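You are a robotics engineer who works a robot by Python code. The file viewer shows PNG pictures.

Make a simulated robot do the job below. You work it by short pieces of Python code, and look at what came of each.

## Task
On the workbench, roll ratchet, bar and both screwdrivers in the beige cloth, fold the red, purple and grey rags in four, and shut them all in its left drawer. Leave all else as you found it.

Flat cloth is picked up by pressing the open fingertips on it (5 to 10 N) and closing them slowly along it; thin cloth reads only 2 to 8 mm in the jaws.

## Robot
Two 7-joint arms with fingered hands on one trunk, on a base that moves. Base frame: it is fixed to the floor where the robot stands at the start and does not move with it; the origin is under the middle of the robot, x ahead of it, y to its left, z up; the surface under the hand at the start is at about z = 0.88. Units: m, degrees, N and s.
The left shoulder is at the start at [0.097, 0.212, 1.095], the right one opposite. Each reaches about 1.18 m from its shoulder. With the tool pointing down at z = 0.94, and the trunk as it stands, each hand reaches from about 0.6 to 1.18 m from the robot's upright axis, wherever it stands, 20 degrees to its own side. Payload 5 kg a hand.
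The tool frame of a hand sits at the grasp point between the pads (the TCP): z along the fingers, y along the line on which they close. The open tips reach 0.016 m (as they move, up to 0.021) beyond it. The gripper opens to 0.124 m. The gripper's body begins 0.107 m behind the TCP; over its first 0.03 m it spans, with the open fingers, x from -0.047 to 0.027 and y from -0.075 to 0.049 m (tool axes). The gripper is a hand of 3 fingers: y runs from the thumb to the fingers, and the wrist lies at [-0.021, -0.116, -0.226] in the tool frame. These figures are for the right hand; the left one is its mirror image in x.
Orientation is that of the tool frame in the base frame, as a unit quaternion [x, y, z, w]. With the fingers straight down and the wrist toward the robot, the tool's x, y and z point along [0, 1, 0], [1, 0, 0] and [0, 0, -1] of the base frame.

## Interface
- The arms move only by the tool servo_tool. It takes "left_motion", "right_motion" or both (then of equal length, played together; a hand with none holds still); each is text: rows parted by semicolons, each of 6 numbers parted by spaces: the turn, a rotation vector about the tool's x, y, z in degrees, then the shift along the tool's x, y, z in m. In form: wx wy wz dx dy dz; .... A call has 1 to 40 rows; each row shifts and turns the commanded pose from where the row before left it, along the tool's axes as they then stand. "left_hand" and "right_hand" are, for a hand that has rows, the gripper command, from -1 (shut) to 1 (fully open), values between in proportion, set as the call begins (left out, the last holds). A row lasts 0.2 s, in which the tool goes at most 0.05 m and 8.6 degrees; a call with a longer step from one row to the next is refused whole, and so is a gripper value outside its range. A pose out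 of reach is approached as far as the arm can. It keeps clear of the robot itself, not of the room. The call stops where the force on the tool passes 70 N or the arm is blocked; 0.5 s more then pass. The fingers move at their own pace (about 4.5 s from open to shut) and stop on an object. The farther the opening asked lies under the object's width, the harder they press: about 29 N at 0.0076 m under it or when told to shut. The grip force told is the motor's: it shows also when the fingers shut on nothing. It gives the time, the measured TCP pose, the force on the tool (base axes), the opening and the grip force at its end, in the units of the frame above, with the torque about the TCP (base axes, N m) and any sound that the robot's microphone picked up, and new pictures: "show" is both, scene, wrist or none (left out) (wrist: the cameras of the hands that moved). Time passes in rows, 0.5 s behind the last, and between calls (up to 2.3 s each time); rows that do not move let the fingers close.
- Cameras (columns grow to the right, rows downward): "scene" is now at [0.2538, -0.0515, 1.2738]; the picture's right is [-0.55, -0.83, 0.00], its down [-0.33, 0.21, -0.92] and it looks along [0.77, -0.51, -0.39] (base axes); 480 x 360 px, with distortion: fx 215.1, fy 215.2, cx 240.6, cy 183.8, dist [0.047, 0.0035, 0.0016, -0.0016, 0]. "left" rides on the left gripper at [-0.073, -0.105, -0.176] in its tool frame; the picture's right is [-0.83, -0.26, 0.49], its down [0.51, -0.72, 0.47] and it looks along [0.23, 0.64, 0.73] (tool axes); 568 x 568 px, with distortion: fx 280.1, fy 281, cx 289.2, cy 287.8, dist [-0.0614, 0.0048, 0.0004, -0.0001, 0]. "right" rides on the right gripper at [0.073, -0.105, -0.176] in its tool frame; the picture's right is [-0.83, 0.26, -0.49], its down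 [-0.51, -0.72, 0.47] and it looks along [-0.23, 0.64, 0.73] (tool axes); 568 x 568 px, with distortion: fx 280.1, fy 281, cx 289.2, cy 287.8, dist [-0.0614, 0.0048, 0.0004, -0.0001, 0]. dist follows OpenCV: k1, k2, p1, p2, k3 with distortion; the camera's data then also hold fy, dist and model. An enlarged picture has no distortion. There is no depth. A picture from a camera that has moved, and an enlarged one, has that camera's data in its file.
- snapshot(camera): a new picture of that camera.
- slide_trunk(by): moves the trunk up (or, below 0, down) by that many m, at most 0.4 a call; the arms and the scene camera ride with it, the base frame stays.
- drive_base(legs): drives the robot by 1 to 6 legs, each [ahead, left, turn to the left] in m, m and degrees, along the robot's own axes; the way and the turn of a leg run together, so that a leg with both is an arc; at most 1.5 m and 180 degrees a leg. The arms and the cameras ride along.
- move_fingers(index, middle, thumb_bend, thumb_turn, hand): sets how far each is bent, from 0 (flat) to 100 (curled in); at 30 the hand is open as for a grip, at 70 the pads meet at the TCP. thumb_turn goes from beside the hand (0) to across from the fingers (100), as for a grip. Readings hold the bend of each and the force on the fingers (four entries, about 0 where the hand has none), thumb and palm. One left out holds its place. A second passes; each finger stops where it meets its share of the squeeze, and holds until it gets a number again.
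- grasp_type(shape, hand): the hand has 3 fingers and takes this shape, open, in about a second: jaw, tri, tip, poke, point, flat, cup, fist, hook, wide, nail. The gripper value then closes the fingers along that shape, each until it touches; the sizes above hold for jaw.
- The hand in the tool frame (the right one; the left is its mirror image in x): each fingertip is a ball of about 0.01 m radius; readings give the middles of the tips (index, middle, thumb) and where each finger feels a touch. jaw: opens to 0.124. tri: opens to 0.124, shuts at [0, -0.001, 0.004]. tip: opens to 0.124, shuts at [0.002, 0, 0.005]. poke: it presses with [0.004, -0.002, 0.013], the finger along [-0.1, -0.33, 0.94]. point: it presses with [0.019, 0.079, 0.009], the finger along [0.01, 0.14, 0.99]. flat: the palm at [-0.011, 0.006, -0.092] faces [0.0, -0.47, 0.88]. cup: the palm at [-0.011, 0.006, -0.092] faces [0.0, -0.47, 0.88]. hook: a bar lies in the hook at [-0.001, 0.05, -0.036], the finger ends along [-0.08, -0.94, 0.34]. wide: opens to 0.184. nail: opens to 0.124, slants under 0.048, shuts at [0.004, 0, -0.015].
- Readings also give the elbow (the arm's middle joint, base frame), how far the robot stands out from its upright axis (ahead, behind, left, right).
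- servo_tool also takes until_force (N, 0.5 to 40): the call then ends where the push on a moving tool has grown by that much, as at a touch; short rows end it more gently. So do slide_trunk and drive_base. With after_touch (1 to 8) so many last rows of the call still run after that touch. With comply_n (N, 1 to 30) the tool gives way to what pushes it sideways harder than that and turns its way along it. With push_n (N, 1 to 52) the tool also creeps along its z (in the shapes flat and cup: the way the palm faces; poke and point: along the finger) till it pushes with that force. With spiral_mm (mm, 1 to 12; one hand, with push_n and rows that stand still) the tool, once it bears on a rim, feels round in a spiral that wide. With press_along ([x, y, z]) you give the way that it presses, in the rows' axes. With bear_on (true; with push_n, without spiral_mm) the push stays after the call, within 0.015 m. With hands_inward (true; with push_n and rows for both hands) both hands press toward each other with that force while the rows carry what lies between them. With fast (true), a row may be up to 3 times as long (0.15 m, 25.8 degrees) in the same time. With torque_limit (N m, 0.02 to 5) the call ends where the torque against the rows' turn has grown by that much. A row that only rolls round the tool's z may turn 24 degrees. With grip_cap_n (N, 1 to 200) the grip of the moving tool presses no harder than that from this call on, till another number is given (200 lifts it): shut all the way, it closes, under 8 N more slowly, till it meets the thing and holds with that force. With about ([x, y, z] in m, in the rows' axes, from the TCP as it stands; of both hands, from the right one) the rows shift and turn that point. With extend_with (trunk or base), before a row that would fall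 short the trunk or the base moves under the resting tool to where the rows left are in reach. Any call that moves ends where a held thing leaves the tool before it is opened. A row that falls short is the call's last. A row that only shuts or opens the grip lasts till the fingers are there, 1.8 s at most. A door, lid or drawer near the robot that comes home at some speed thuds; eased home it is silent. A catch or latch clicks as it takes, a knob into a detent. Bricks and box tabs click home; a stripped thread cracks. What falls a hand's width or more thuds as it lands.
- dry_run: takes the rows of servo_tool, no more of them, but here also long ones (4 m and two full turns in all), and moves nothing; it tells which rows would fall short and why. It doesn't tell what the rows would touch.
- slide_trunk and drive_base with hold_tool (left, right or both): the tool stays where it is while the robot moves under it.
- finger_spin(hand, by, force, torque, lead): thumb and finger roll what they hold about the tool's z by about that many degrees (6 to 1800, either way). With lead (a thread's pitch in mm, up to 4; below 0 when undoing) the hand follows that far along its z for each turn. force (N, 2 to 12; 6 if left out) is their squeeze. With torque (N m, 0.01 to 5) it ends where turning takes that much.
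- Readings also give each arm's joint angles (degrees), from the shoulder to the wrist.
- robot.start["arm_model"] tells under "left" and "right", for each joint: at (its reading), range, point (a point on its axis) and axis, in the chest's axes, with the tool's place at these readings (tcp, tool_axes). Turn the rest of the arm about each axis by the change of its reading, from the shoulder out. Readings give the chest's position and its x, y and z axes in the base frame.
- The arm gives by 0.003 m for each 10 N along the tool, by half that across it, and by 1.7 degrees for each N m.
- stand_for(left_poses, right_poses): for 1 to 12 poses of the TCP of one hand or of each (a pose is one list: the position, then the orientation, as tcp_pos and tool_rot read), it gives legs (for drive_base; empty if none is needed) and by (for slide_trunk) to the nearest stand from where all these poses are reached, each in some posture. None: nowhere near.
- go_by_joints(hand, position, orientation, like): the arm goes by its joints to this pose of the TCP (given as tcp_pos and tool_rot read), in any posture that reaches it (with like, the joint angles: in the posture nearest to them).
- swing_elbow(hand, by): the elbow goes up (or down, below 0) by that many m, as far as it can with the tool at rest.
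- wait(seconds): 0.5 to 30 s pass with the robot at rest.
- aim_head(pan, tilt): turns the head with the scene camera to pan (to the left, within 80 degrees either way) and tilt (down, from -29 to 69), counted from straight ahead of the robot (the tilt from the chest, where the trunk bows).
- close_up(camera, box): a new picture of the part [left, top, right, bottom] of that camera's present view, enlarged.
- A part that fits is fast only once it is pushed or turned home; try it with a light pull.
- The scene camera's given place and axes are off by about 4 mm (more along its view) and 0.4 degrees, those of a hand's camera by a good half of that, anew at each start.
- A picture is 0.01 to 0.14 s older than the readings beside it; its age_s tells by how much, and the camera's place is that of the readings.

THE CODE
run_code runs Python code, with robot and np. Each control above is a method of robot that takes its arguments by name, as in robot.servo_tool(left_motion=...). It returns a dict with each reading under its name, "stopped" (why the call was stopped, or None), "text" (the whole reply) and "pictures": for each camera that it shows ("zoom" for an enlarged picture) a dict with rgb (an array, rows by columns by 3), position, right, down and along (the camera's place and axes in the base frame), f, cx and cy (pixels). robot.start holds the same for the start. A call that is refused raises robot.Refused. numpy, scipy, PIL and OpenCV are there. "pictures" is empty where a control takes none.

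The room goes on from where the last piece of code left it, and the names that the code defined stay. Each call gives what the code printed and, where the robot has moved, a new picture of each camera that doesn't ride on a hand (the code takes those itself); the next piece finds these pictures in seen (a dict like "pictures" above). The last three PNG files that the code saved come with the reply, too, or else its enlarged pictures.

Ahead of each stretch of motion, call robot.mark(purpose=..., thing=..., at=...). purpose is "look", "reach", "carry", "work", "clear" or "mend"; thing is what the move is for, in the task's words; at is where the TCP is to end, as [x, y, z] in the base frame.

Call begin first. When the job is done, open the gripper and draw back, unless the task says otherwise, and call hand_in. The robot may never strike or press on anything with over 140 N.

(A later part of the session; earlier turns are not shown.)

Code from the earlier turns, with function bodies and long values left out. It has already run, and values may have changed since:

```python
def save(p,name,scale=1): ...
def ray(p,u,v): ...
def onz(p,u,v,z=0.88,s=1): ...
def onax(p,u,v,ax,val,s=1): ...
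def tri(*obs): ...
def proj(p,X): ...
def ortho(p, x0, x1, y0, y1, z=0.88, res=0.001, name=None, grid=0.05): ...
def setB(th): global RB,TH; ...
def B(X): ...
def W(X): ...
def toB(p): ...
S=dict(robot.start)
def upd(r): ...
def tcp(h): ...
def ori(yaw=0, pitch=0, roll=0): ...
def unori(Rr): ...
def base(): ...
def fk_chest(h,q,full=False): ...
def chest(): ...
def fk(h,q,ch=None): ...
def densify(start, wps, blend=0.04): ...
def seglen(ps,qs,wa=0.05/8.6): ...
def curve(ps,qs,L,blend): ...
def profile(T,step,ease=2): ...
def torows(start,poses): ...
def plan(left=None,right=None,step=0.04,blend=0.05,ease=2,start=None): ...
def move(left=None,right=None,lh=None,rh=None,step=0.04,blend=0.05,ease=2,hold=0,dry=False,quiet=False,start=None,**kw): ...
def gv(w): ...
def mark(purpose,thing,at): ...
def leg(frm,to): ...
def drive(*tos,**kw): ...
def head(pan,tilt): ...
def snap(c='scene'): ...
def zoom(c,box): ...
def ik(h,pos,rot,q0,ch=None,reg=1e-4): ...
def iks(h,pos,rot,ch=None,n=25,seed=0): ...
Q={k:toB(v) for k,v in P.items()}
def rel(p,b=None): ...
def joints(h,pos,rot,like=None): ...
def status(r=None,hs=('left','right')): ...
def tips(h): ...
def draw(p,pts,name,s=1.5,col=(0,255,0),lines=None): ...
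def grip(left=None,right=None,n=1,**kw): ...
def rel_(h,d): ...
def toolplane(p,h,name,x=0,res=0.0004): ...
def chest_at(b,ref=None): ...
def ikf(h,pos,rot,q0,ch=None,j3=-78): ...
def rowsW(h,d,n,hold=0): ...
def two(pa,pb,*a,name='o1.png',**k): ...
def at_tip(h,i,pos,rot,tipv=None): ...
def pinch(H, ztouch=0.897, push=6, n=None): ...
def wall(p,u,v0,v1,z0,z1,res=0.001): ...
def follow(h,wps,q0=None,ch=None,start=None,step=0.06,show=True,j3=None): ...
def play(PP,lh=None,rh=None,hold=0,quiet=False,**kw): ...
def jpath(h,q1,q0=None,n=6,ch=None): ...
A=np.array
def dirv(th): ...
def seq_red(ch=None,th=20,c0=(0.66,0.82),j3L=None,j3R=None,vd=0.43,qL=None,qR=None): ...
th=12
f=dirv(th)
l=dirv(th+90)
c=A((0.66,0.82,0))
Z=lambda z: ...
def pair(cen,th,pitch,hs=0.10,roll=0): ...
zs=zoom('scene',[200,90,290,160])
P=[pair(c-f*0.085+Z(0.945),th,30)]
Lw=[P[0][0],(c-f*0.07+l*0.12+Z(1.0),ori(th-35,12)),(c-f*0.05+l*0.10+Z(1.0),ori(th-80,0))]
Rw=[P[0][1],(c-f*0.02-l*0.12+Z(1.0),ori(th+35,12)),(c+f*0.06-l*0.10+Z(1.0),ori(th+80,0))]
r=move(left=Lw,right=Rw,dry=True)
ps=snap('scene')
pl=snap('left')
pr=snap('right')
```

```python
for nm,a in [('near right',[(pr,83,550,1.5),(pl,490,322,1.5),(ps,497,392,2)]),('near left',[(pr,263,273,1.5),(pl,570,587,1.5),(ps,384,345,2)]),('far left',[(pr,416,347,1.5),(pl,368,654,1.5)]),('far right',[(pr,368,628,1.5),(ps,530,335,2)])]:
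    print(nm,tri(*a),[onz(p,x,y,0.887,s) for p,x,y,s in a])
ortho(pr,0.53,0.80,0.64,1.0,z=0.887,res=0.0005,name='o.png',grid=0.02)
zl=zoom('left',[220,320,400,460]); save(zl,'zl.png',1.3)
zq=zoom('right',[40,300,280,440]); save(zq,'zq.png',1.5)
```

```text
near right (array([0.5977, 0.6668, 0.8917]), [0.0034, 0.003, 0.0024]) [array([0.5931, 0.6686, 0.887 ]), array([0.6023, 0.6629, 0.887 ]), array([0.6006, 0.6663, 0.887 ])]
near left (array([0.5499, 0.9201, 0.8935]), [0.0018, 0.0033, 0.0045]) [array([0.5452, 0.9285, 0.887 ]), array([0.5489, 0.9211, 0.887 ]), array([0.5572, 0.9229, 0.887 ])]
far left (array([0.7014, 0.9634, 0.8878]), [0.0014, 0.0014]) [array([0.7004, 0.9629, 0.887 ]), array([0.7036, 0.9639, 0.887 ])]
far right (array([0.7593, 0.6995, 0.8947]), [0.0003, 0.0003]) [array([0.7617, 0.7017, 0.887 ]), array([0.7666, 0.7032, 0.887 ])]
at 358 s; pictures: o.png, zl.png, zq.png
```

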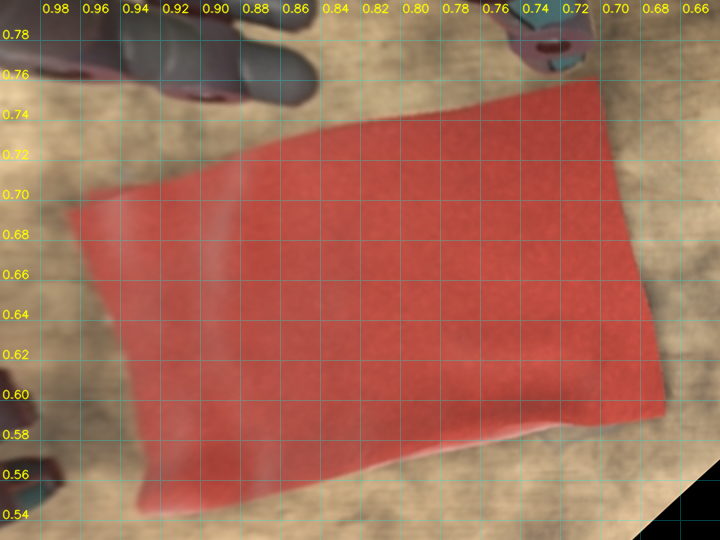

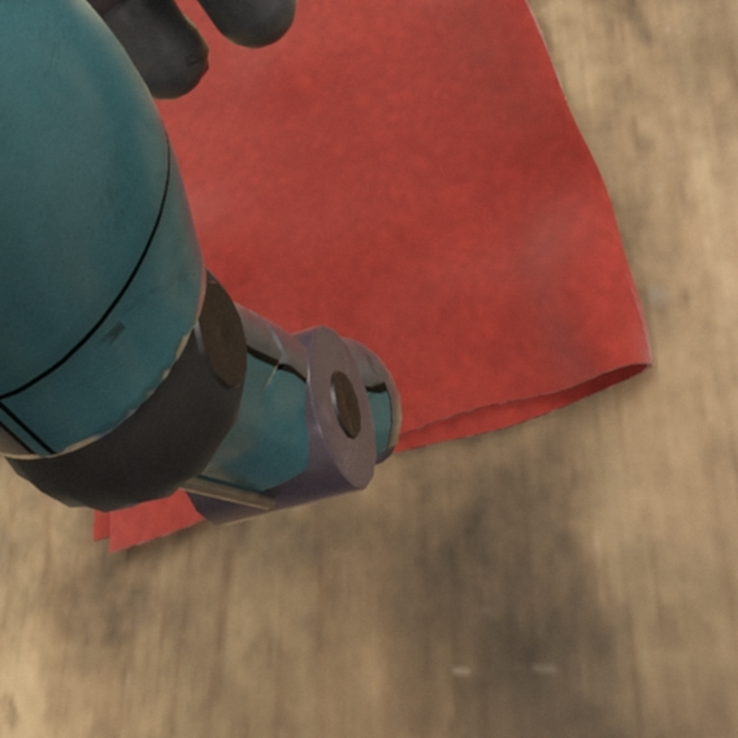

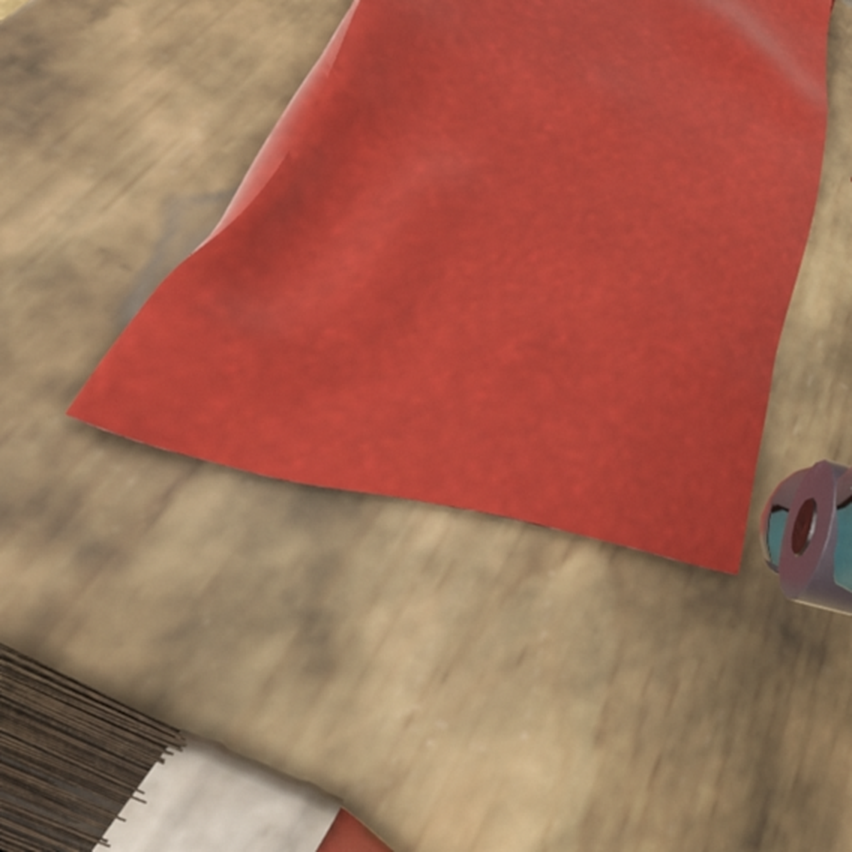

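```python
def midline(NR,NL,FL,FR,dn=0.032,df=0.031):
    n=(A(NR)+A(NL))/2;fa=(A(FL)+A(FR))/2;d=(fa-n)/np.linalg.norm(fa-n)
    return n+d*dn,fa-d*df,np.degrees(np.arctan2(d[1],d[0]))
pn,pf,th2=midline((0.597,0.667),(0.549,0.921),(0.702,0.963),(0.760,0.701)); print(pn,pf,th2)
mark('reach','red rag',(0.655,0.814,0.90))
Lw=[(np.r_[pn,0.945],ori(th2-90,1)),(np.r_[pn,0.916],ori(th2-90,1))]
Rw=[(np.r_[pf,0.945],ori(th2+90,1)),(np.r_[pf,0.916],ori(th2+90,1))]
r=move(left=Lw,right=Rw,dry=True)
if 'every row is in reach' in r['text']:
    move(left=Lw,right=Rw,step=0.03,blend=0.03)
    move(left=[(np.r_[pn,0.898],None)],right=[(np.r_[pf,0.898],None)],step=0.006,until_force=3)
    r=upd(robot.servo_tool(left_motion='0 0 0 0 0 0',right_motion='0 0 0 0 0 0',push_n=6,bear_on=True)); status(r)
    for h in ('left','right'): print(tips(h),S[h+'_finger forces'],B(A(S[h+'_wrist_torque'])))
    pl=snap('left'); pr=snap('right'); save(pl,'l.png',1.5); save(pr,'r.png',1.5)
```

```text
[0.6041 0.8015] [0.7009 0.8248] 13.523160650415988
6 rows: every row is in reach
left fingertips at the last pose, as now bent (base frame): [[0.778, 0.583, 0.911], [0.802, 0.582, 0.911], [0.787, 0.667, 0.911]]
right fingertips at the last pose, as now bent (base frame): [[0.878, 0.663, 0.911], [0.903, 0.663, 0.911], [0.885, 0.579, 0.911]]
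left p [0.6039 0.8017 0.9159] y [ 0.24 -0.97  0.01] z [ 0.   -0.01 -1.  ] F [ 0.9  0.1 -0.1] w 0.0659 gf 0.0 q [93, 40, -99, 74, 126, -64, -86] elb [0.17 0.93 1.28]
right p [0.7015 0.8241 0.9164] y [-0.23  0.97  0.01] z [-0.    0.01 -1.  ] F [ 0.  -0.1  0.5] w 0.0655 gf 0.0 q [96, 12, -105, 60, 115, -39, -39] elb [0.63 0.31 1.28]
base [ 0.064  0.297 30.06 ] t 359.8 trunk 0.029
STOPPED: stopped in row 6 (left hand): the force on the tool changed by as much as was asked; the commanded pose now lies on the row's line, as far along as the tool got
  + stopped in row 6 (left hand) : the force on the tool changed by as much as was asked; the commanded pose now lies on the row's line, as far along as the tool got
left p [0.6042 0.8012 0.8995] y [ 0.24 -0.97  0.01] z [ 0.   -0.01 -1.  ] F [ 0.9  0.1 -0.2] w 0.0565 gf 7.5 q [92, 39, -99, 73, 126, -64, -87] elb [0.18 0.93 1.27]
right p [0.7002 0.8248 0.9   ] y [-0.23  0.97  0.01] z [-0.    0.01 -1.  ] F [-0.2 -0.1  0.8] w 0.0644 gf 0.1 q [94, 11, -105, 59, 115, -39, -39] elb [0.63 0.31 1.27]
base [ 0.064  0.297 30.06 ] t 361.6 trunk 0.029
  + left_still pressing with : 6
  + right_still pressing with : 6
left p [0.6041 0.8008 0.8987] y [ 0.24 -0.97  0.01] z [ 0.   -0.01 -1.  ] F [ 1.  -0.5  3.5] w 0.0472 gf 1.2 q [91, 39, -99, 73, 126, -64, -87] elb [0.18 0.92 1.26]
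right p [0.7001 0.8244 0.8991] y [-0.23  0.97  0.01] z [-0.    0.01 -1.  ] F [0.3 0.2 3.1] w 0.0644 gf 0.0 q [94, 11, -104, 58, 115, -39, -40] elb [0.63 0.31 1.26]
base [ 0.064  0.297 30.06 ] t 362.4 trunk 0.029
[[0.6044 0.7676 0.8946]
 [0.6267 0.7726 0.8954]
 [0.5955 0.8326 0.8956]] [0.0, 0.1, 0.1, 0.0, 0.1, 0.1] [ 0.0275  0.1725 -0.08  ]
[[0.6817 0.8623 0.8942]
 [0.7063 0.8689 0.8958]
 [0.71   0.7825 0.8949]] [0.0, 0.0, 0.0, 0.1, 0.1, 0.1] [-0.0168 -0.0147  0.01  ]
at 362 s; pictures: scene, l.png, r.png
```

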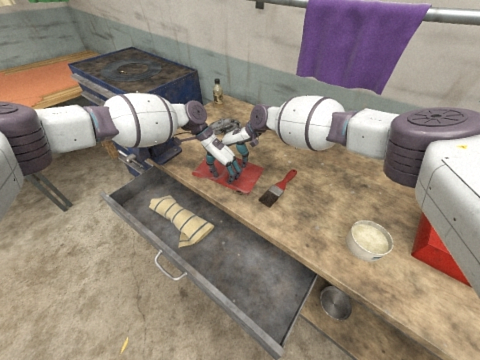

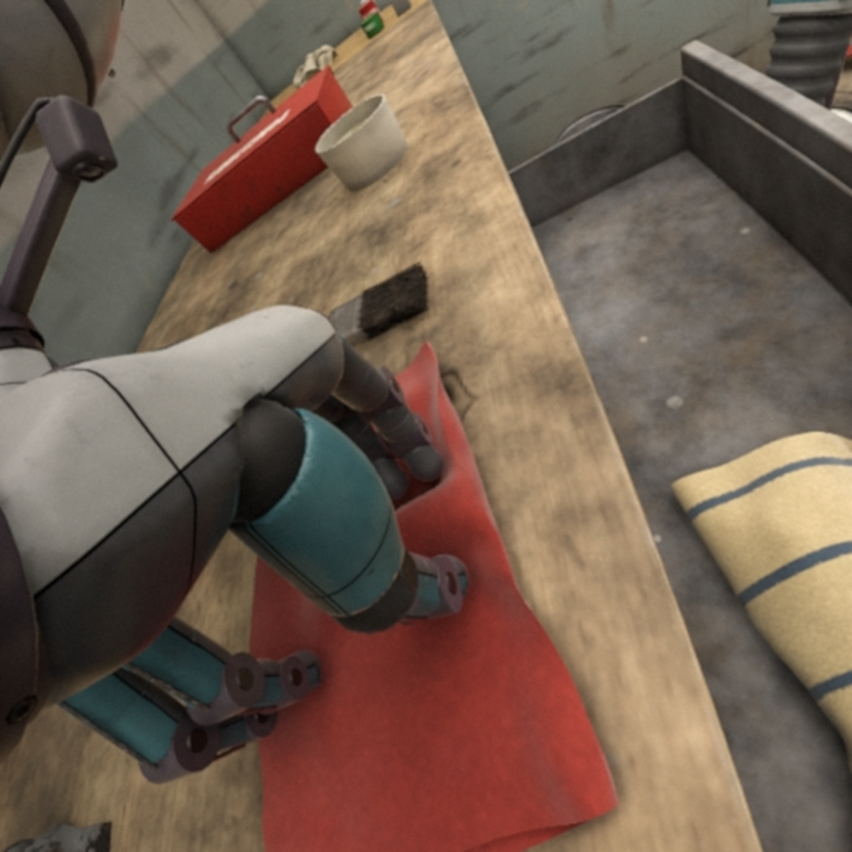

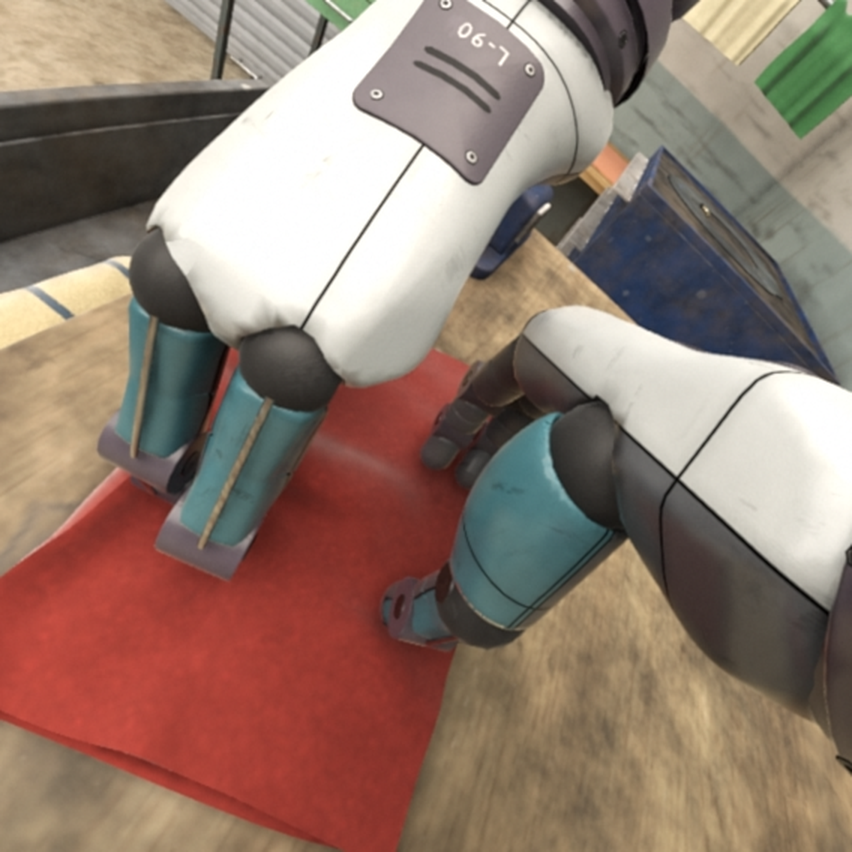

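```python
zq=zoom('right',[0,380,290,568]); save(zq,'zq.png',1.5)
zl=zoom('left',[230,210,430,568]); save(zl,'zl.png',1.5)
zs=zoom('scene',[180,140,280,210]); save(zs,'zs.png',1.8)
for x,y in [(0,718),(100,752),(200,795),(330,850)]: print(onz(pr,x,y,0.885,1.5))
print(onz(pl,429,343,0.892,1.5),onz(pl,617,806,0.892,1.5))
```

```text
[0.6217 0.6747 0.885 ]
[0.651 0.683 0.885]
[0.6849 0.6894 0.885 ]
[0.734  0.6976 0.885 ]
[0.6025 0.6666 0.892 ] [0.544  0.9152 0.892 ]
at 362 s; pictures: zq.png, zl.png, zs.png
```

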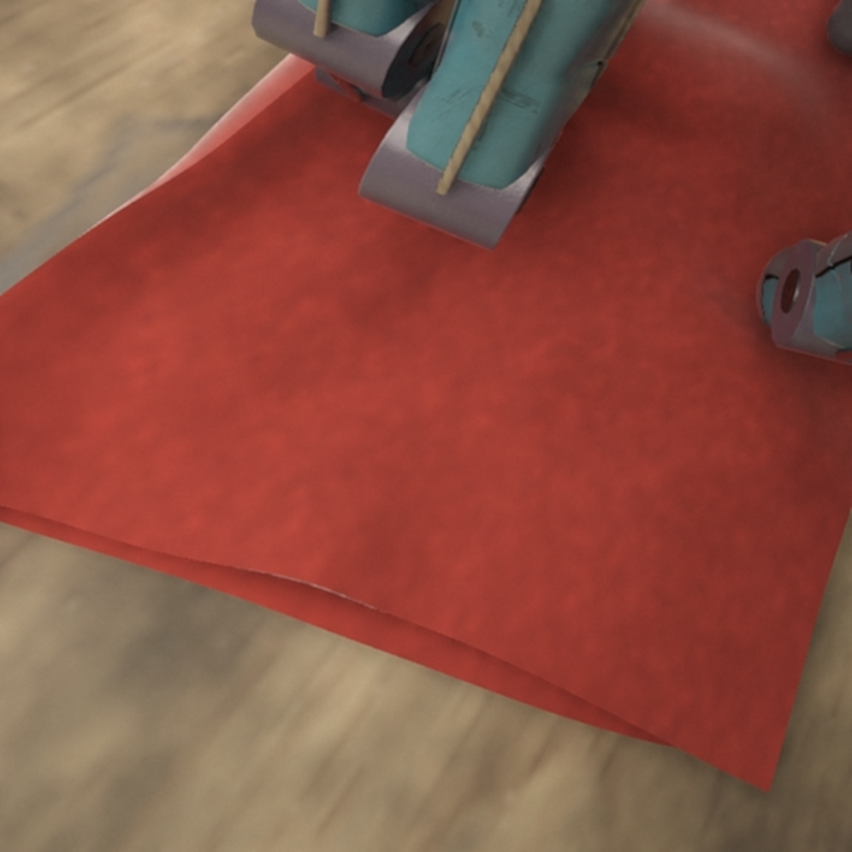

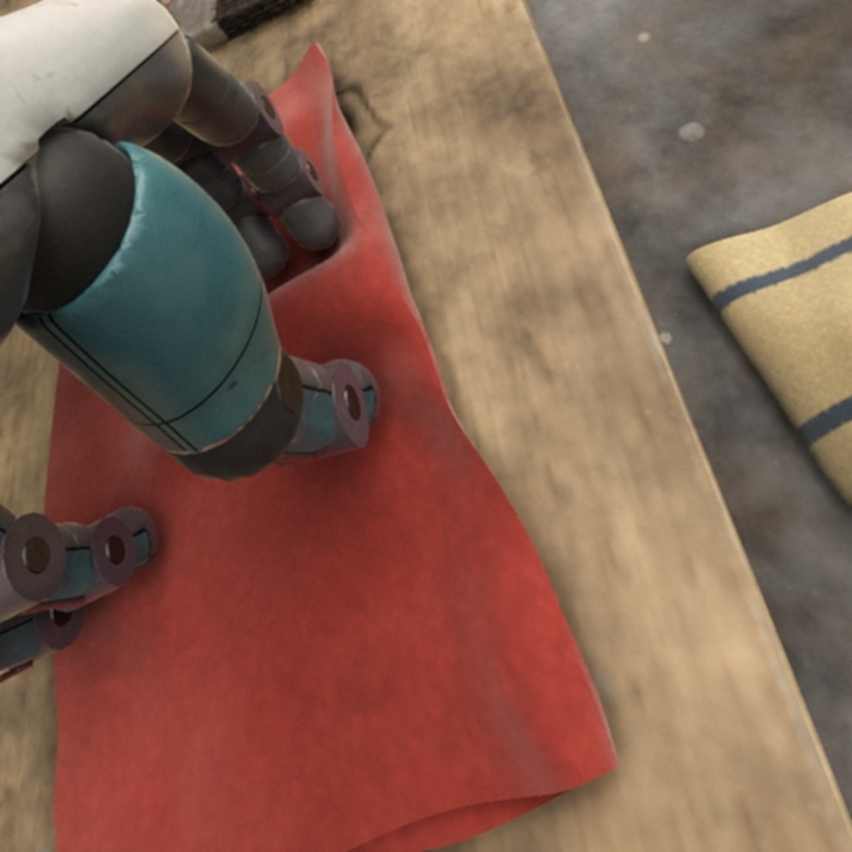

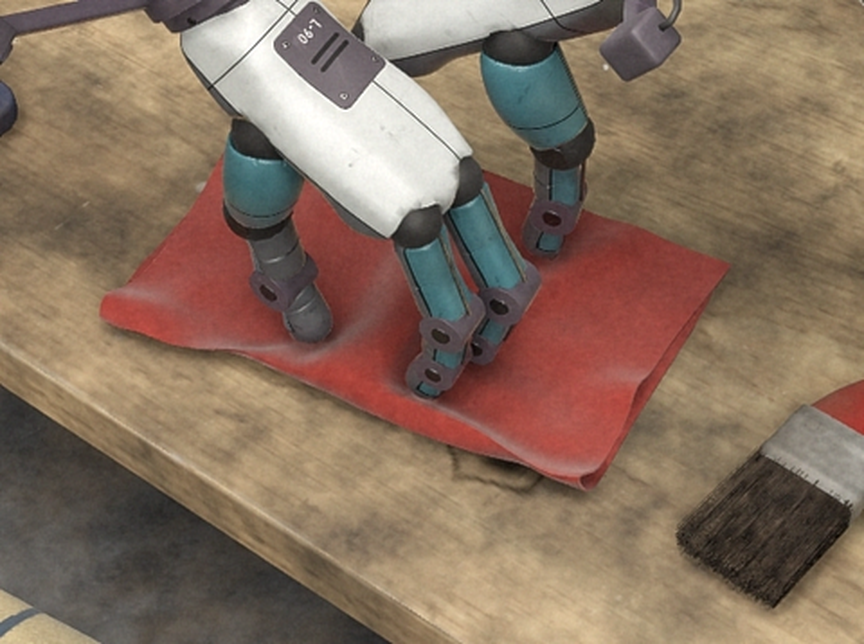

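```python
mark('work','red rag',(0.655,0.814,0.899))
z4='; '.join(['0 0 0 0 0 0']*2)
r=upd(robot.servo_tool(left_motion=z4,right_motion=z4,push_n=7,bear_on=True)); status(r)
z4='; '.join(['0 0 0 0 0 0']*6)
r=upd(robot.servo_tool(left_motion=z4,right_motion=z4,left_hand=gv(0.026),right_hand=gv(0.03),push_n=7,bear_on=True)); status(r)
for h in ('left','right'): print(tips(h),B(A(S[h+'_wrist_torque'])))
zq=zoom('right',[0,300,340,568]); save(zq,'zq.png',1.5)
zl=zoom('left',[200,210,430,568]); save(zl,'zl.png',1.5)
zs=zoom('scene',[180,140,280,210]); save(zs,'zs.png',1.8)
```

```text
+ left_mean force : [0.99, -0.81, 4.67]
  + left_still pressing with : 7
  + right_mean force : [-0.06, 0.02, 5.32]
  + right_still pressing with : 7
left p [0.604  0.801  0.8988] y [ 0.24 -0.97  0.01] z [ 0.   -0.01 -1.  ] F [ 1.  -0.6  5.5] w 0.045 gf 0.7 q [91, 39, -99, 73, 126, -64, -87] elb [0.18 0.92 1.26]
right p [0.7    0.8247 0.8992] y [-0.23  0.97  0.02] z [ 0.    0.02 -1.  ] F [0.6 0.2 6.8] w 0.0641 gf 0.1 q [94, 11, -104, 59, 114, -38, -40] elb [0.63 0.31 1.26]
base [ 0.064  0.297 30.06 ] t 363.0 trunk 0.029
  + left_mean force : [1.08, -1.02, 8.02]
  + left_still pressing with : 7
  + left_touch : [None, None, [-0.0057, -0.0182, 0.0143]]
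  + right_mean force : [-0.27, 0.9, 6.02]
  + right_still pressing with : 7
left p [0.6042 0.8005 0.898 ] y [ 0.24 -0.97  0.02] z [ 0.01 -0.02 -1.  ] F [ 1.5 -0.5  8. ] w 0.0155 gf 0.7 q [91, 39, -99, 73, 126, -64, -87] elb [0.18 0.92 1.26]
right p [0.6995 0.8254 0.8979] y [-0.23  0.97  0.02] z [ 0.    0.02 -1.  ] F [-0.8  1.2  9.4] w 0.0184 gf 1.3 q [94, 11, -104, 58, 114, -39, -40] elb [0.63 0.31 1.26]
base [ 0.064  0.297 30.06 ] t 365.3 trunk 0.029
[[0.5993 0.7865 0.8943]
 [0.6218 0.791  0.8939]
 [0.6006 0.815  0.8959]] [-0.0764  0.1351 -0.07  ]
[[0.6871 0.8404 0.8945]
 [0.7103 0.8451 0.8941]
 [0.7025 0.8099 0.8963]] [-0.109 -0.018  0.03 ]
at 365 s; pictures: scene, zq.png, zl.png, zs.png
```

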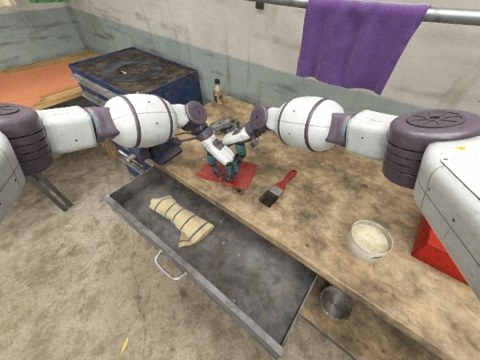

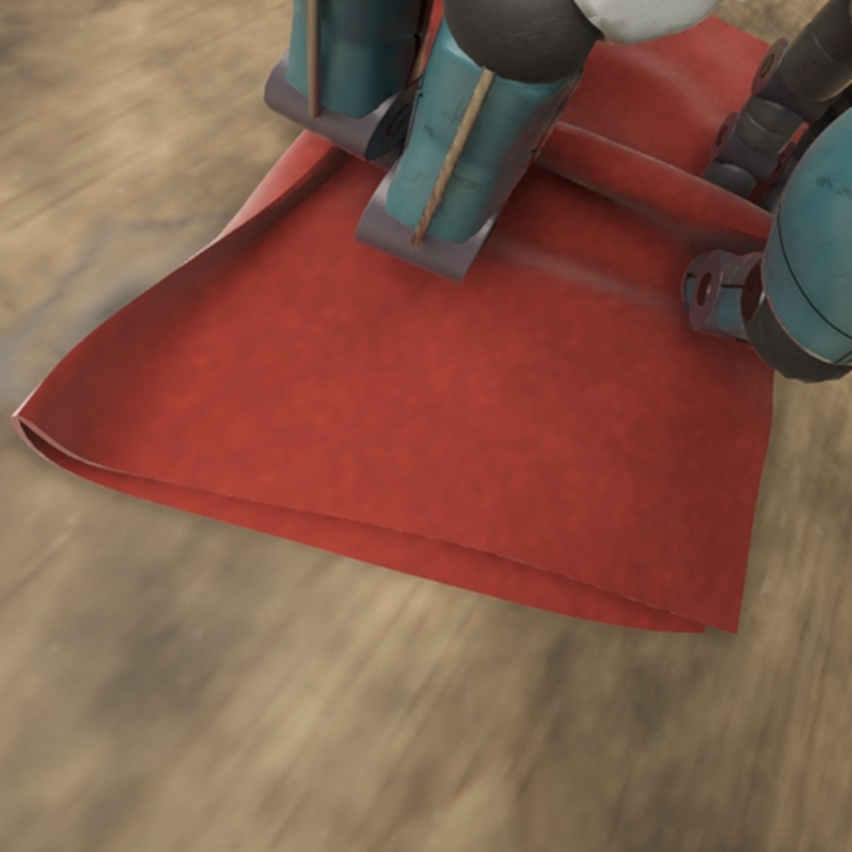

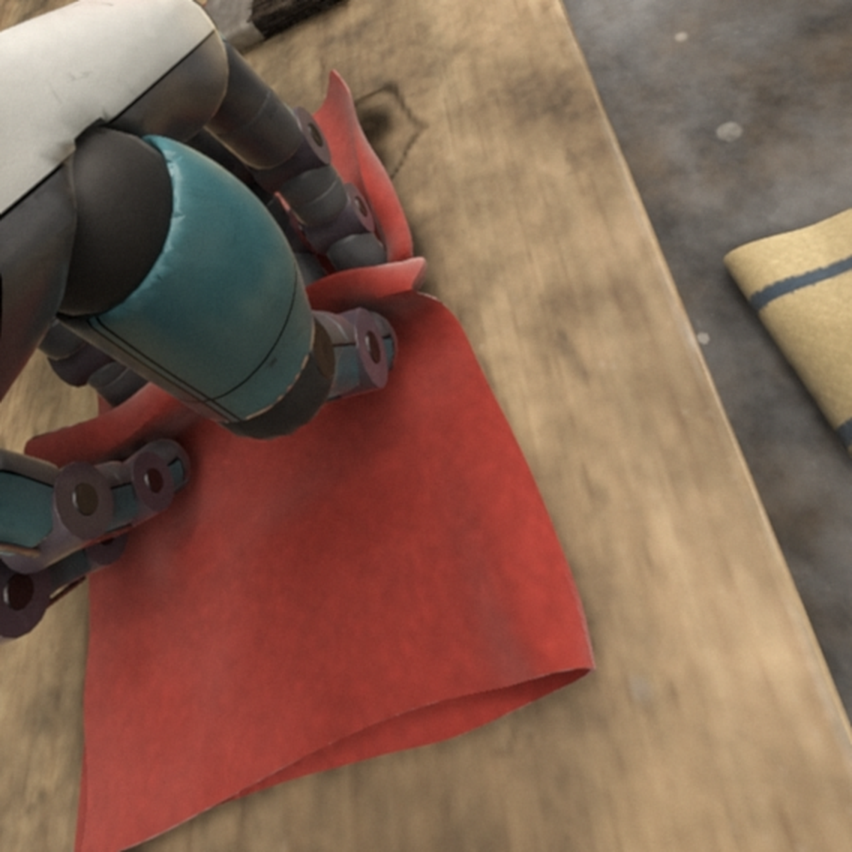

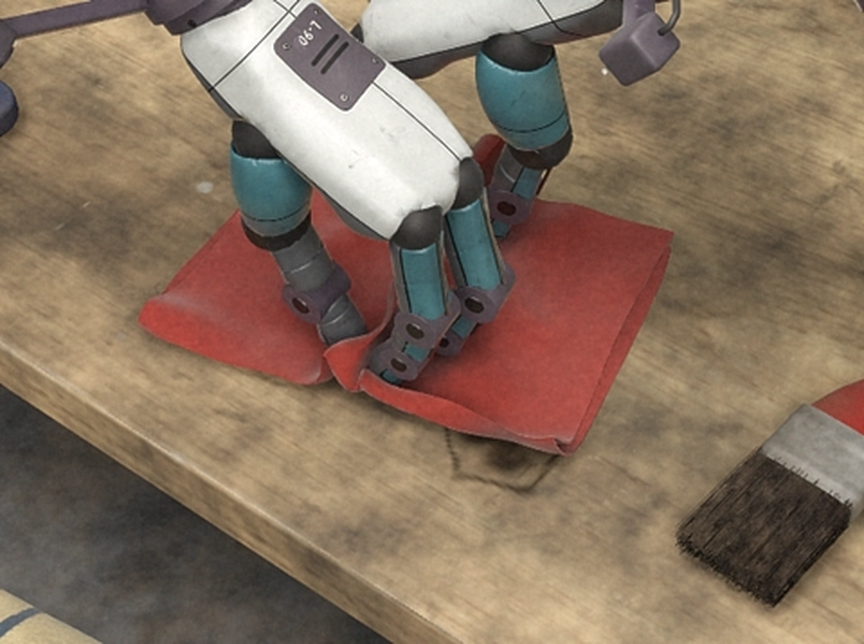

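```python
z4='; '.join(['0 0 0 0 0 0']*5)
r=upd(robot.servo_tool(left_motion=z4,right_motion=z4,left_hand=-1,right_hand=-1,push_n=6,grip_cap_n=200)); status(r)
for h in ('left','right'): print(tips(h))
pL,rL=tcp('left');pR,rR=tcp('right')
move(left=[(pL+Z(0.135),None)],right=[(pR+Z(0.135),None)],step=0.016)
ps=snap('scene'); pl=snap('left'); pr=snap('right')
save(pl,'l.png',1.5); save(pr,'r.png',1.5)
zs=zoom('scene',[170,110,290,210]); save(zs,'zs.png',1.8)
```

```text
+ left_mean force : [1.36, -0.63, 5.83]
  + right_mean force : [-0.46, 0.13, 5.83]
left p [0.6036 0.8006 0.8984] y [ 0.24 -0.97  0.02] z [ 0.   -0.02 -1.  ] F [-0.2 -0.6  8.1] w 0.004 gf 28.7 q [91, 39, -98, 73, 126, -64, -87] elb [0.18 0.92 1.26]
right p [0.699  0.8252 0.8976] y [-0.23  0.97  0.02] z [ 0.    0.02 -1.  ] F [-0.7  1.2  7.3] w 0.0083 gf 28.9 q [94, 11, -104, 58, 114, -39, -40] elb [0.63 0.31 1.26]
base [ 0.064  0.297 30.06 ] t 367.1 trunk 0.029
[[0.6003 0.7902 0.8944]
 [0.6208 0.7969 0.8964]
 [0.6036 0.8096 0.8975]]
[[0.6881 0.8353 0.8933]
 [0.7126 0.8393 0.8945]
 [0.699  0.8163 0.8966]]
left p [0.6049 0.8012 1.0291] y [ 0.24 -0.97  0.02] z [ 0.   -0.02 -1.  ] F [ 1.   0.2 -0.5] w 0.0025 gf 29.5 q [100, 42, -97, 79, 127, -70, -79] elb [0.16 0.94 1.33]
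right p [0.7013 0.826  1.0296] y [-0.23  0.97  0.02] z [ 0.    0.02 -1.  ] F [-0.   0.1  0.2] w 0.0065 gf 29.0 q [103, 14, -103, 66, 115, -44, -33] elb [0.65 0.29 1.34]
base [ 0.064  0.297 30.06 ] t 369.9 trunk 0.029
at 371 s; pictures: scene, l.png, r.png, zs.png
```

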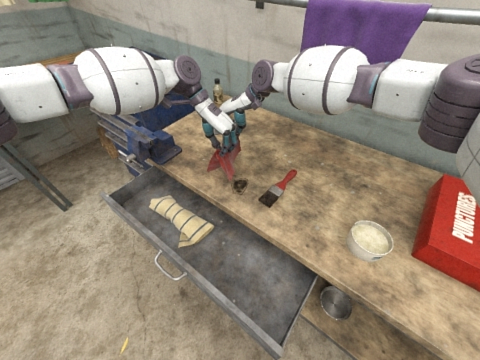

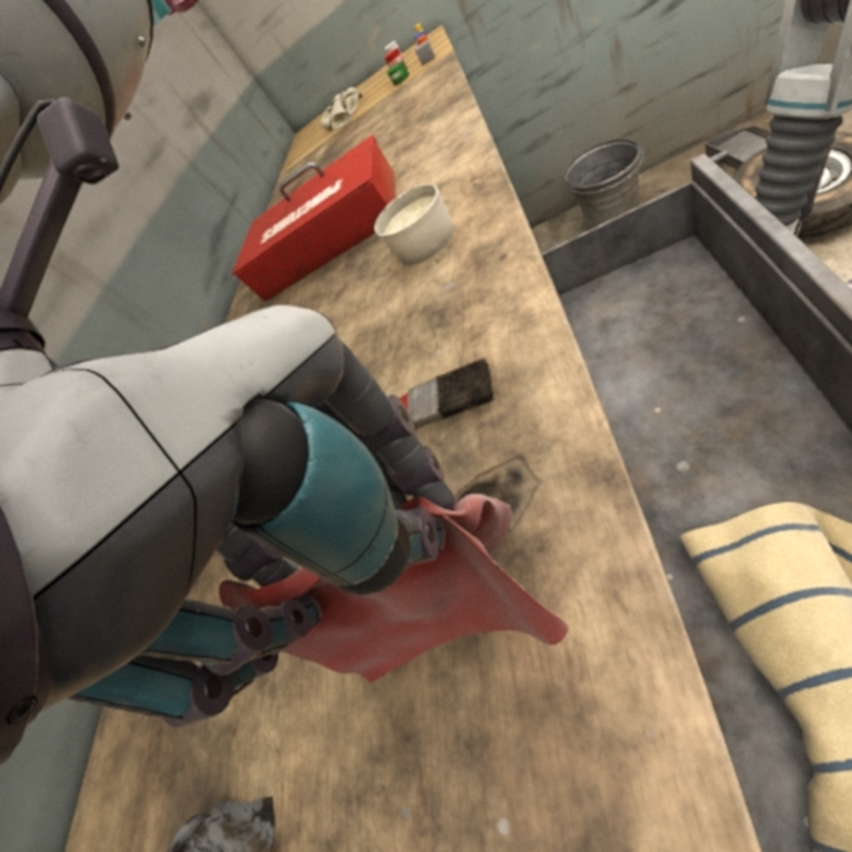

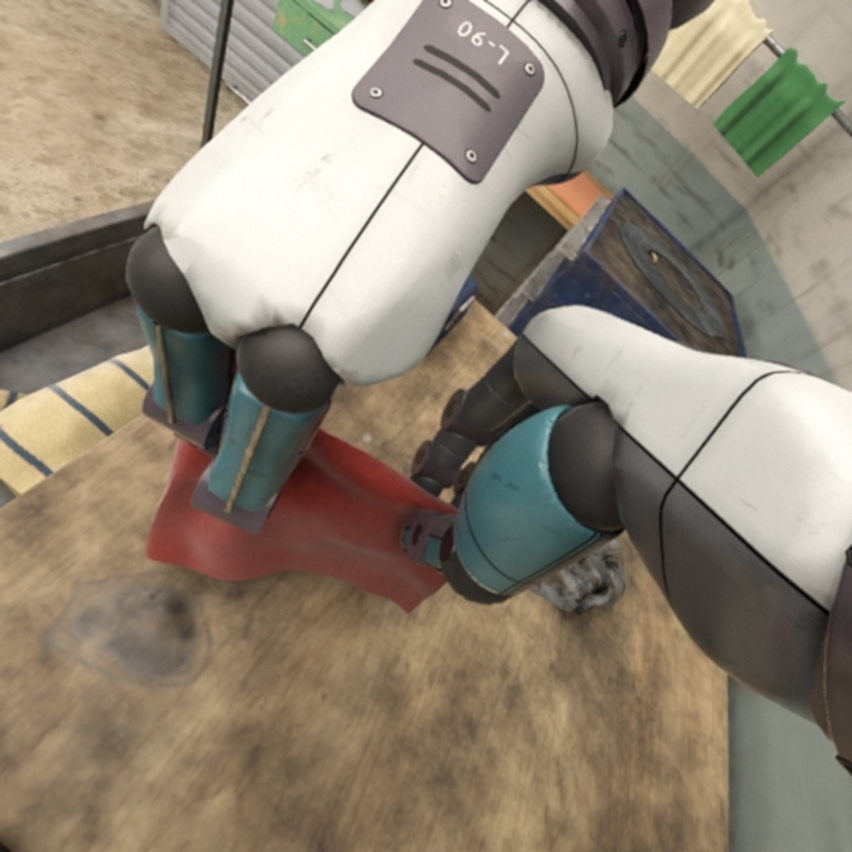

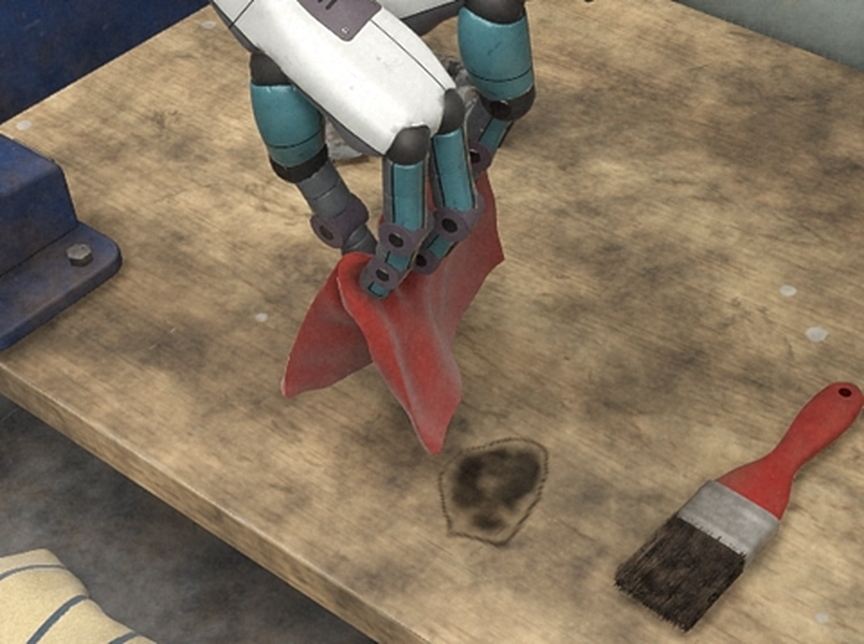

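```python
def loc(X,o,th): 
    d=A(X)-A(o);return np.round([d@dirv(th),d@dirv(th+90),d[2]],3)
o=tcp('left')[0]
a=tri((pl,562,636,1.5),(zs,285,395,1.8));print('left near',a,loc(a[0],o,th2))
a=tri((pr,149,556,1.5),(zs,437,452,1.8));print('right near',a,loc(a[0],o,th2))
a=tri((pr,409,612,1.5),(zs,503,260,1.8));print('right far',a,loc(a[0],o,th2))
for z in (0.925,0.935): print('left far',loc(onz(pl,372,681,z,1.5),o,th2))
zl=zoom('left',[130,300,400,480]); save(zl,'zl.png',1.5)
zq=zoom('right',[80,260,320,440]); save(zq,'zq.png',1.5)
zs2=zoom('scene',[195,135,255,190]); save(zs2,'zs.png',1.8)
```

```text
left near (array([0.576 , 0.8477, 0.924 ]), [0.0001, 0.0001]) [-0.017  0.052 -0.105]
right near (array([0.5985, 0.75  , 0.9201]), [0.0018, 0.0018]) [-0.018 -0.048 -0.109]
right far (array([0.7442, 0.8161, 0.9366]), [0.0032, 0.0032]) [ 0.139 -0.018 -0.093]
left far [ 0.123  0.031 -0.104]
left far [ 0.116  0.034 -0.094]
at 372 s; pictures: zl.png, zq.png, zs.png
```

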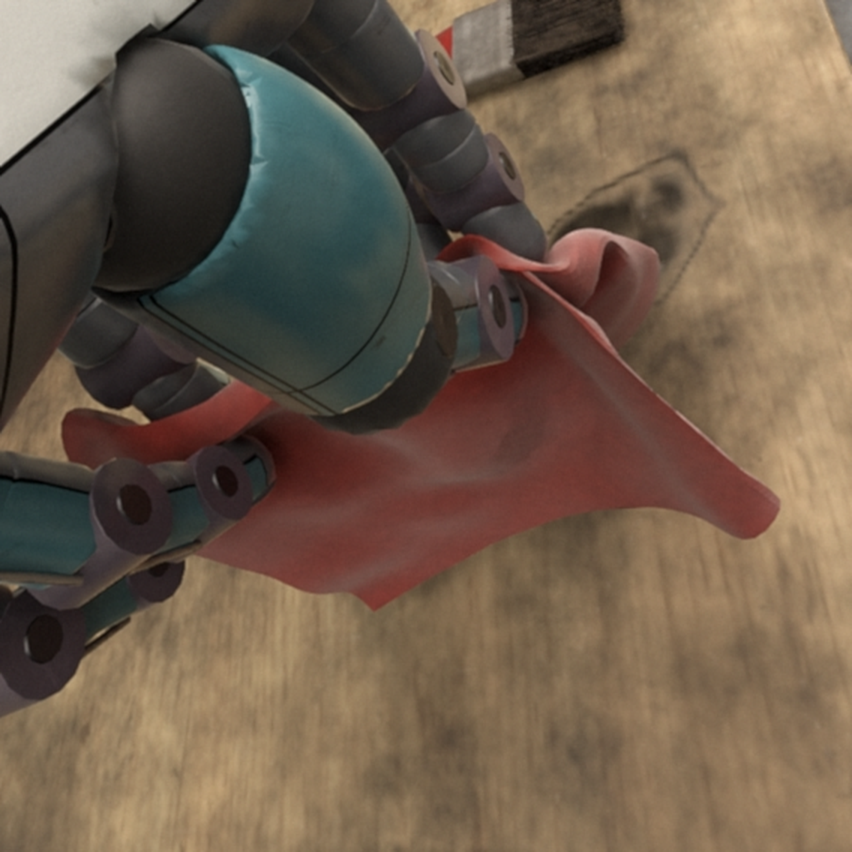

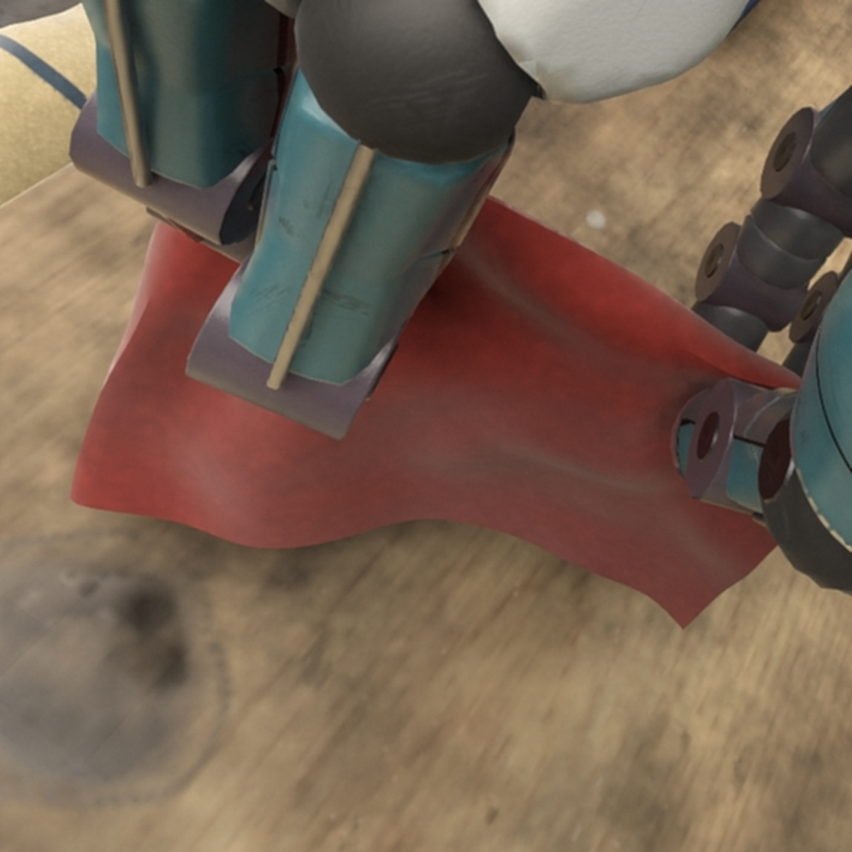

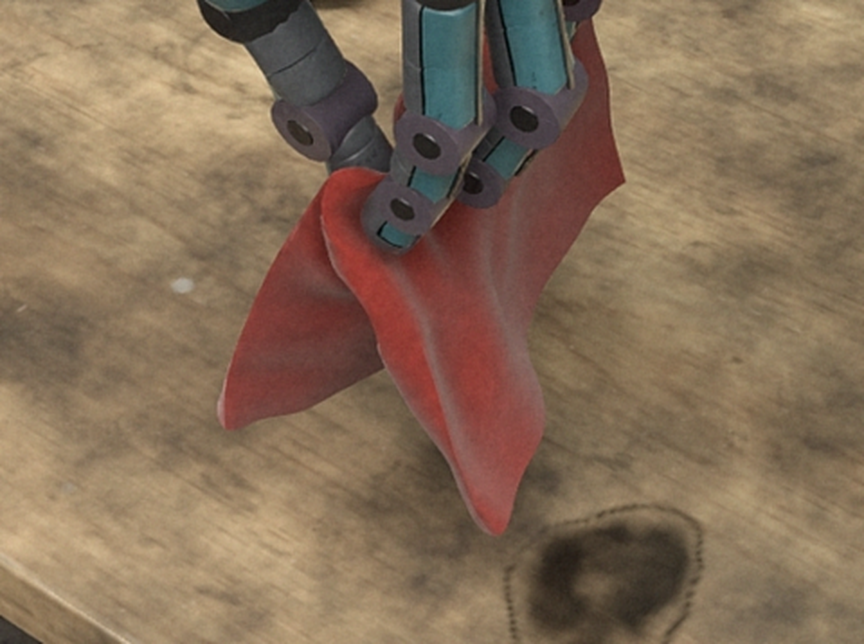

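```python
ortho(ps,0.25,0.60,0.28,1.15,z=0.736,res=0.001,name='o.png')
print('roll right end',onz(pl,682,537,0.745,1.5),onz(pl,790,502,0.76,1.5))
print('drawer front right floor corner',onz(pl,695,237,0.736,1.5))
sp=np.linalg.norm((tcp('right')[0]-tcp('left')[0])[:2]);print(sp)
def opp(cen,th,lean,sp):
    f=dirv(th);return (A(cen)-f*sp/2,ori(th-90,lean)),(A(cen)+f*sp/2,ori(th+90,-lean))
uc=0.3995
P=[opp((0.52,0.70,1.03),8,8,sp),opp((0.41,0.45,0.98),0,30,sp),opp((uc,0.385,0.90),0,42,sp),opp((uc,0.39,0.865),0,42,sp)]
P2=[opp((uc,0.405,0.835),0,42,sp),opp((uc,0.455,0.785),0,34,sp),opp((uc,0.485,0.763),0,28,sp)]
Lw=[p[0] for p in P];Rw=[p[1] for p in P]
follow('left',[p[0] for p in P+P2]);follow('right',[p[1] for p in P+P2])
r=move(left=[p[0] for p in P+P2],right=[p[1] for p in P+P2],dry=True,step=0.03)
```

```text
roll right end [0.4833 0.7521 0.745 ] [0.3894 0.7487 0.76  ]
drawer front right floor corner [0.3151 0.3474 0.736 ]
0.09950020100482201
left [0.471 0.693 1.03 ] err 0.0 q [ 98.  56. -97. 106. 128. -62. -76.] elb [0.06 0.97 1.32] wr [0.47 0.84 1.24]
left [0.36 0.45 0.98] err 0.0 q [ 81.  52. -97. 125. 133. -43. -83.] elb [0.06 0.95 1.22] wr [0.38 0.66 1.12]
left [0.35  0.385 0.9  ] err 0.0 q [  67.   46.  -97.  117.  143.  -41. -102.] elb [0.07 0.91 1.14] wr [0.37 0.62 0.99]
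left [0.35  0.39  0.865] err 0.0 q [  65.   45.  -97.  113.  144.  -43. -106.] elb [0.07 0.91 1.12] wr [0.37 0.63 0.96]
left [0.35  0.405 0.835] err 0.0 q [  63.   45.  -97.  109.  145.  -45. -110.] elb [0.06 0.9  1.11] wr [0.37 0.64 0.93]
left [0.35  0.455 0.785] err 0.0 q [  63.   46.  -97.  105.  137.  -47. -107.] elb [0.05 0.91 1.12] wr [0.37 0.68 0.91]
left [0.35  0.485 0.763] err 0.0 q [  63.   47.  -97.  104.  130.  -46. -103.] elb [0.05 0.91 1.12] wr [0.37 0.69 0.91]
right [0.569 0.707 1.03 ] err 0.0 q [ 106.   26. -103.  100.   87.  -49.    8.] elb [0.67 0.2  1.36] wr [0.6  0.63 1.27]
right [0.46 0.45 0.98] err 0.0 q [ 100.   41. -103.  130.   74.  -74.   31.] elb [0.67 0.07 1.32] wr [0.48 0.46 1.23]
right [0.449 0.385 0.9  ] err 0.0 q [  88.   41. -103.  128.   69.  -83.   30.] elb [0.66 0.06 1.24] wr [0.47 0.45 1.15]
right [0.449 0.39  0.865] err 0.0 q [  84.   40. -103.  125.   65.  -82.   29.] elb [0.65 0.07 1.22] wr [0.47 0.45 1.11]
right [0.449 0.405 0.835] err 0.0 q [  82.   38. -103.  121.   63.  -81.   28.] elb [0.65 0.08 1.2 ] wr [0.47 0.47 1.08]
right [0.449 0.455 0.785] err 0.0 q [  78.   35. -103.  116.   56.  -73.   28.] elb [0.64 0.1  1.17] wr [0.47 0.49 1.04]
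right [0.449 0.485 0.763] err 0.0 q [  76.   35. -103.  114.   52.  -66.   28.] elb [0.63 0.1  1.15] wr [0.47 0.49 1.02]
27 rows: every row is in reach
left fingertips at the last pose, as now bent (base frame): [[0.45, 0.377, 0.763], [0.472, 0.371, 0.764], [0.465, 0.388, 0.759]]
right fingertips at the last pose, as now bent (base frame): [[0.549, 0.365, 0.754], [0.574, 0.358, 0.755], [0.553, 0.347, 0.766]]
at 372 s; pictures: scene, o.png
```

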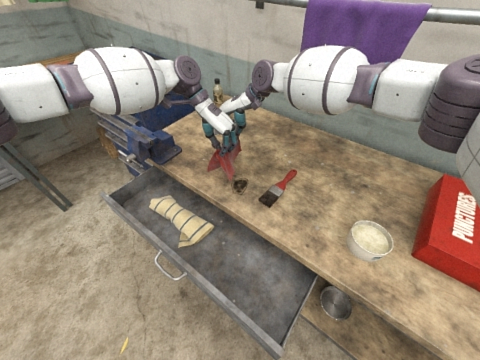

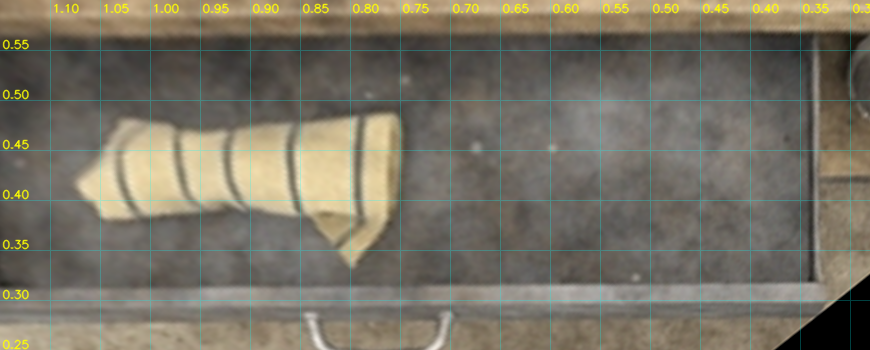

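```python
zl=zoom('left',[350,80,568,300]); 
pts=[A((u,v,z)) for u in (0.297,) for v in (0.35,0.45,0.55,0.65) for z in (0.735,0.836)]+[A((0.31,v,0.735)) for v in (0.35,0.45,0.55,0.65)]+[A((0.515,v,0.883)) for v in (0.35,0.45,0.55,0.65)]
draw(zl,pts,'zl.png',s=1.5)
print(pl['position'])
```

```text
[0.5083 0.888  1.203 ]
at 372 s; pictures: zl.png
```

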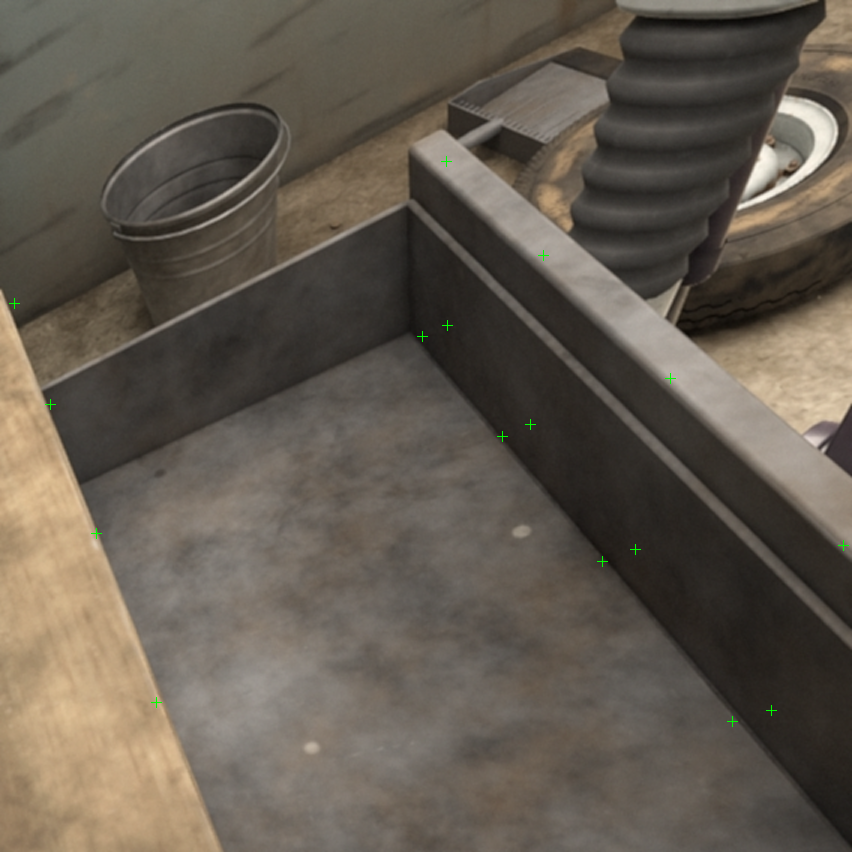

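```python
uc=0.404
P=[opp((0.52,0.70,1.03),8,8,sp),opp((0.415,0.45,0.98),0,30,sp),opp((uc,0.385,0.90),0,42,sp),opp((uc,0.388,0.865),0,42,sp)]
mark('carry','red rag',(uc,0.388,0.865))
move(left=[p[0] for p in P],right=[p[1] for p in P],step=0.028)
head(-2,66)
ps=snap('scene'); pl=snap('left'); pr=snap('right')
save(pl,'l.png',1.5); save(pr,'r.png',1.5); save(ps,'s.png',2)
```

```text
left p [0.3534 0.3887 0.8649] y [-0.   -0.74  0.67] z [-0.   -0.67 -0.74] F [ 3.4 -0.5 -0.8] w 0.0 gf 29.2 q [62, 45, -94, 112, 140, -44, -103] elb [0.06 0.9  1.11]
right p [0.455 0.387 0.865] y [-0.    0.74 -0.67] z [ 0.   -0.67 -0.74] F [-2.2  1.3  0.9] w 0.0 gf 29.4 q [105, 33, -127, 125, 72, -65, 35] elb [0.68 0.13 1.34]
base [ 0.064  0.297 30.06 ] t 377.3 trunk 0.029
at 379 s; pictures: scene, l.png, r.png, s.png
```

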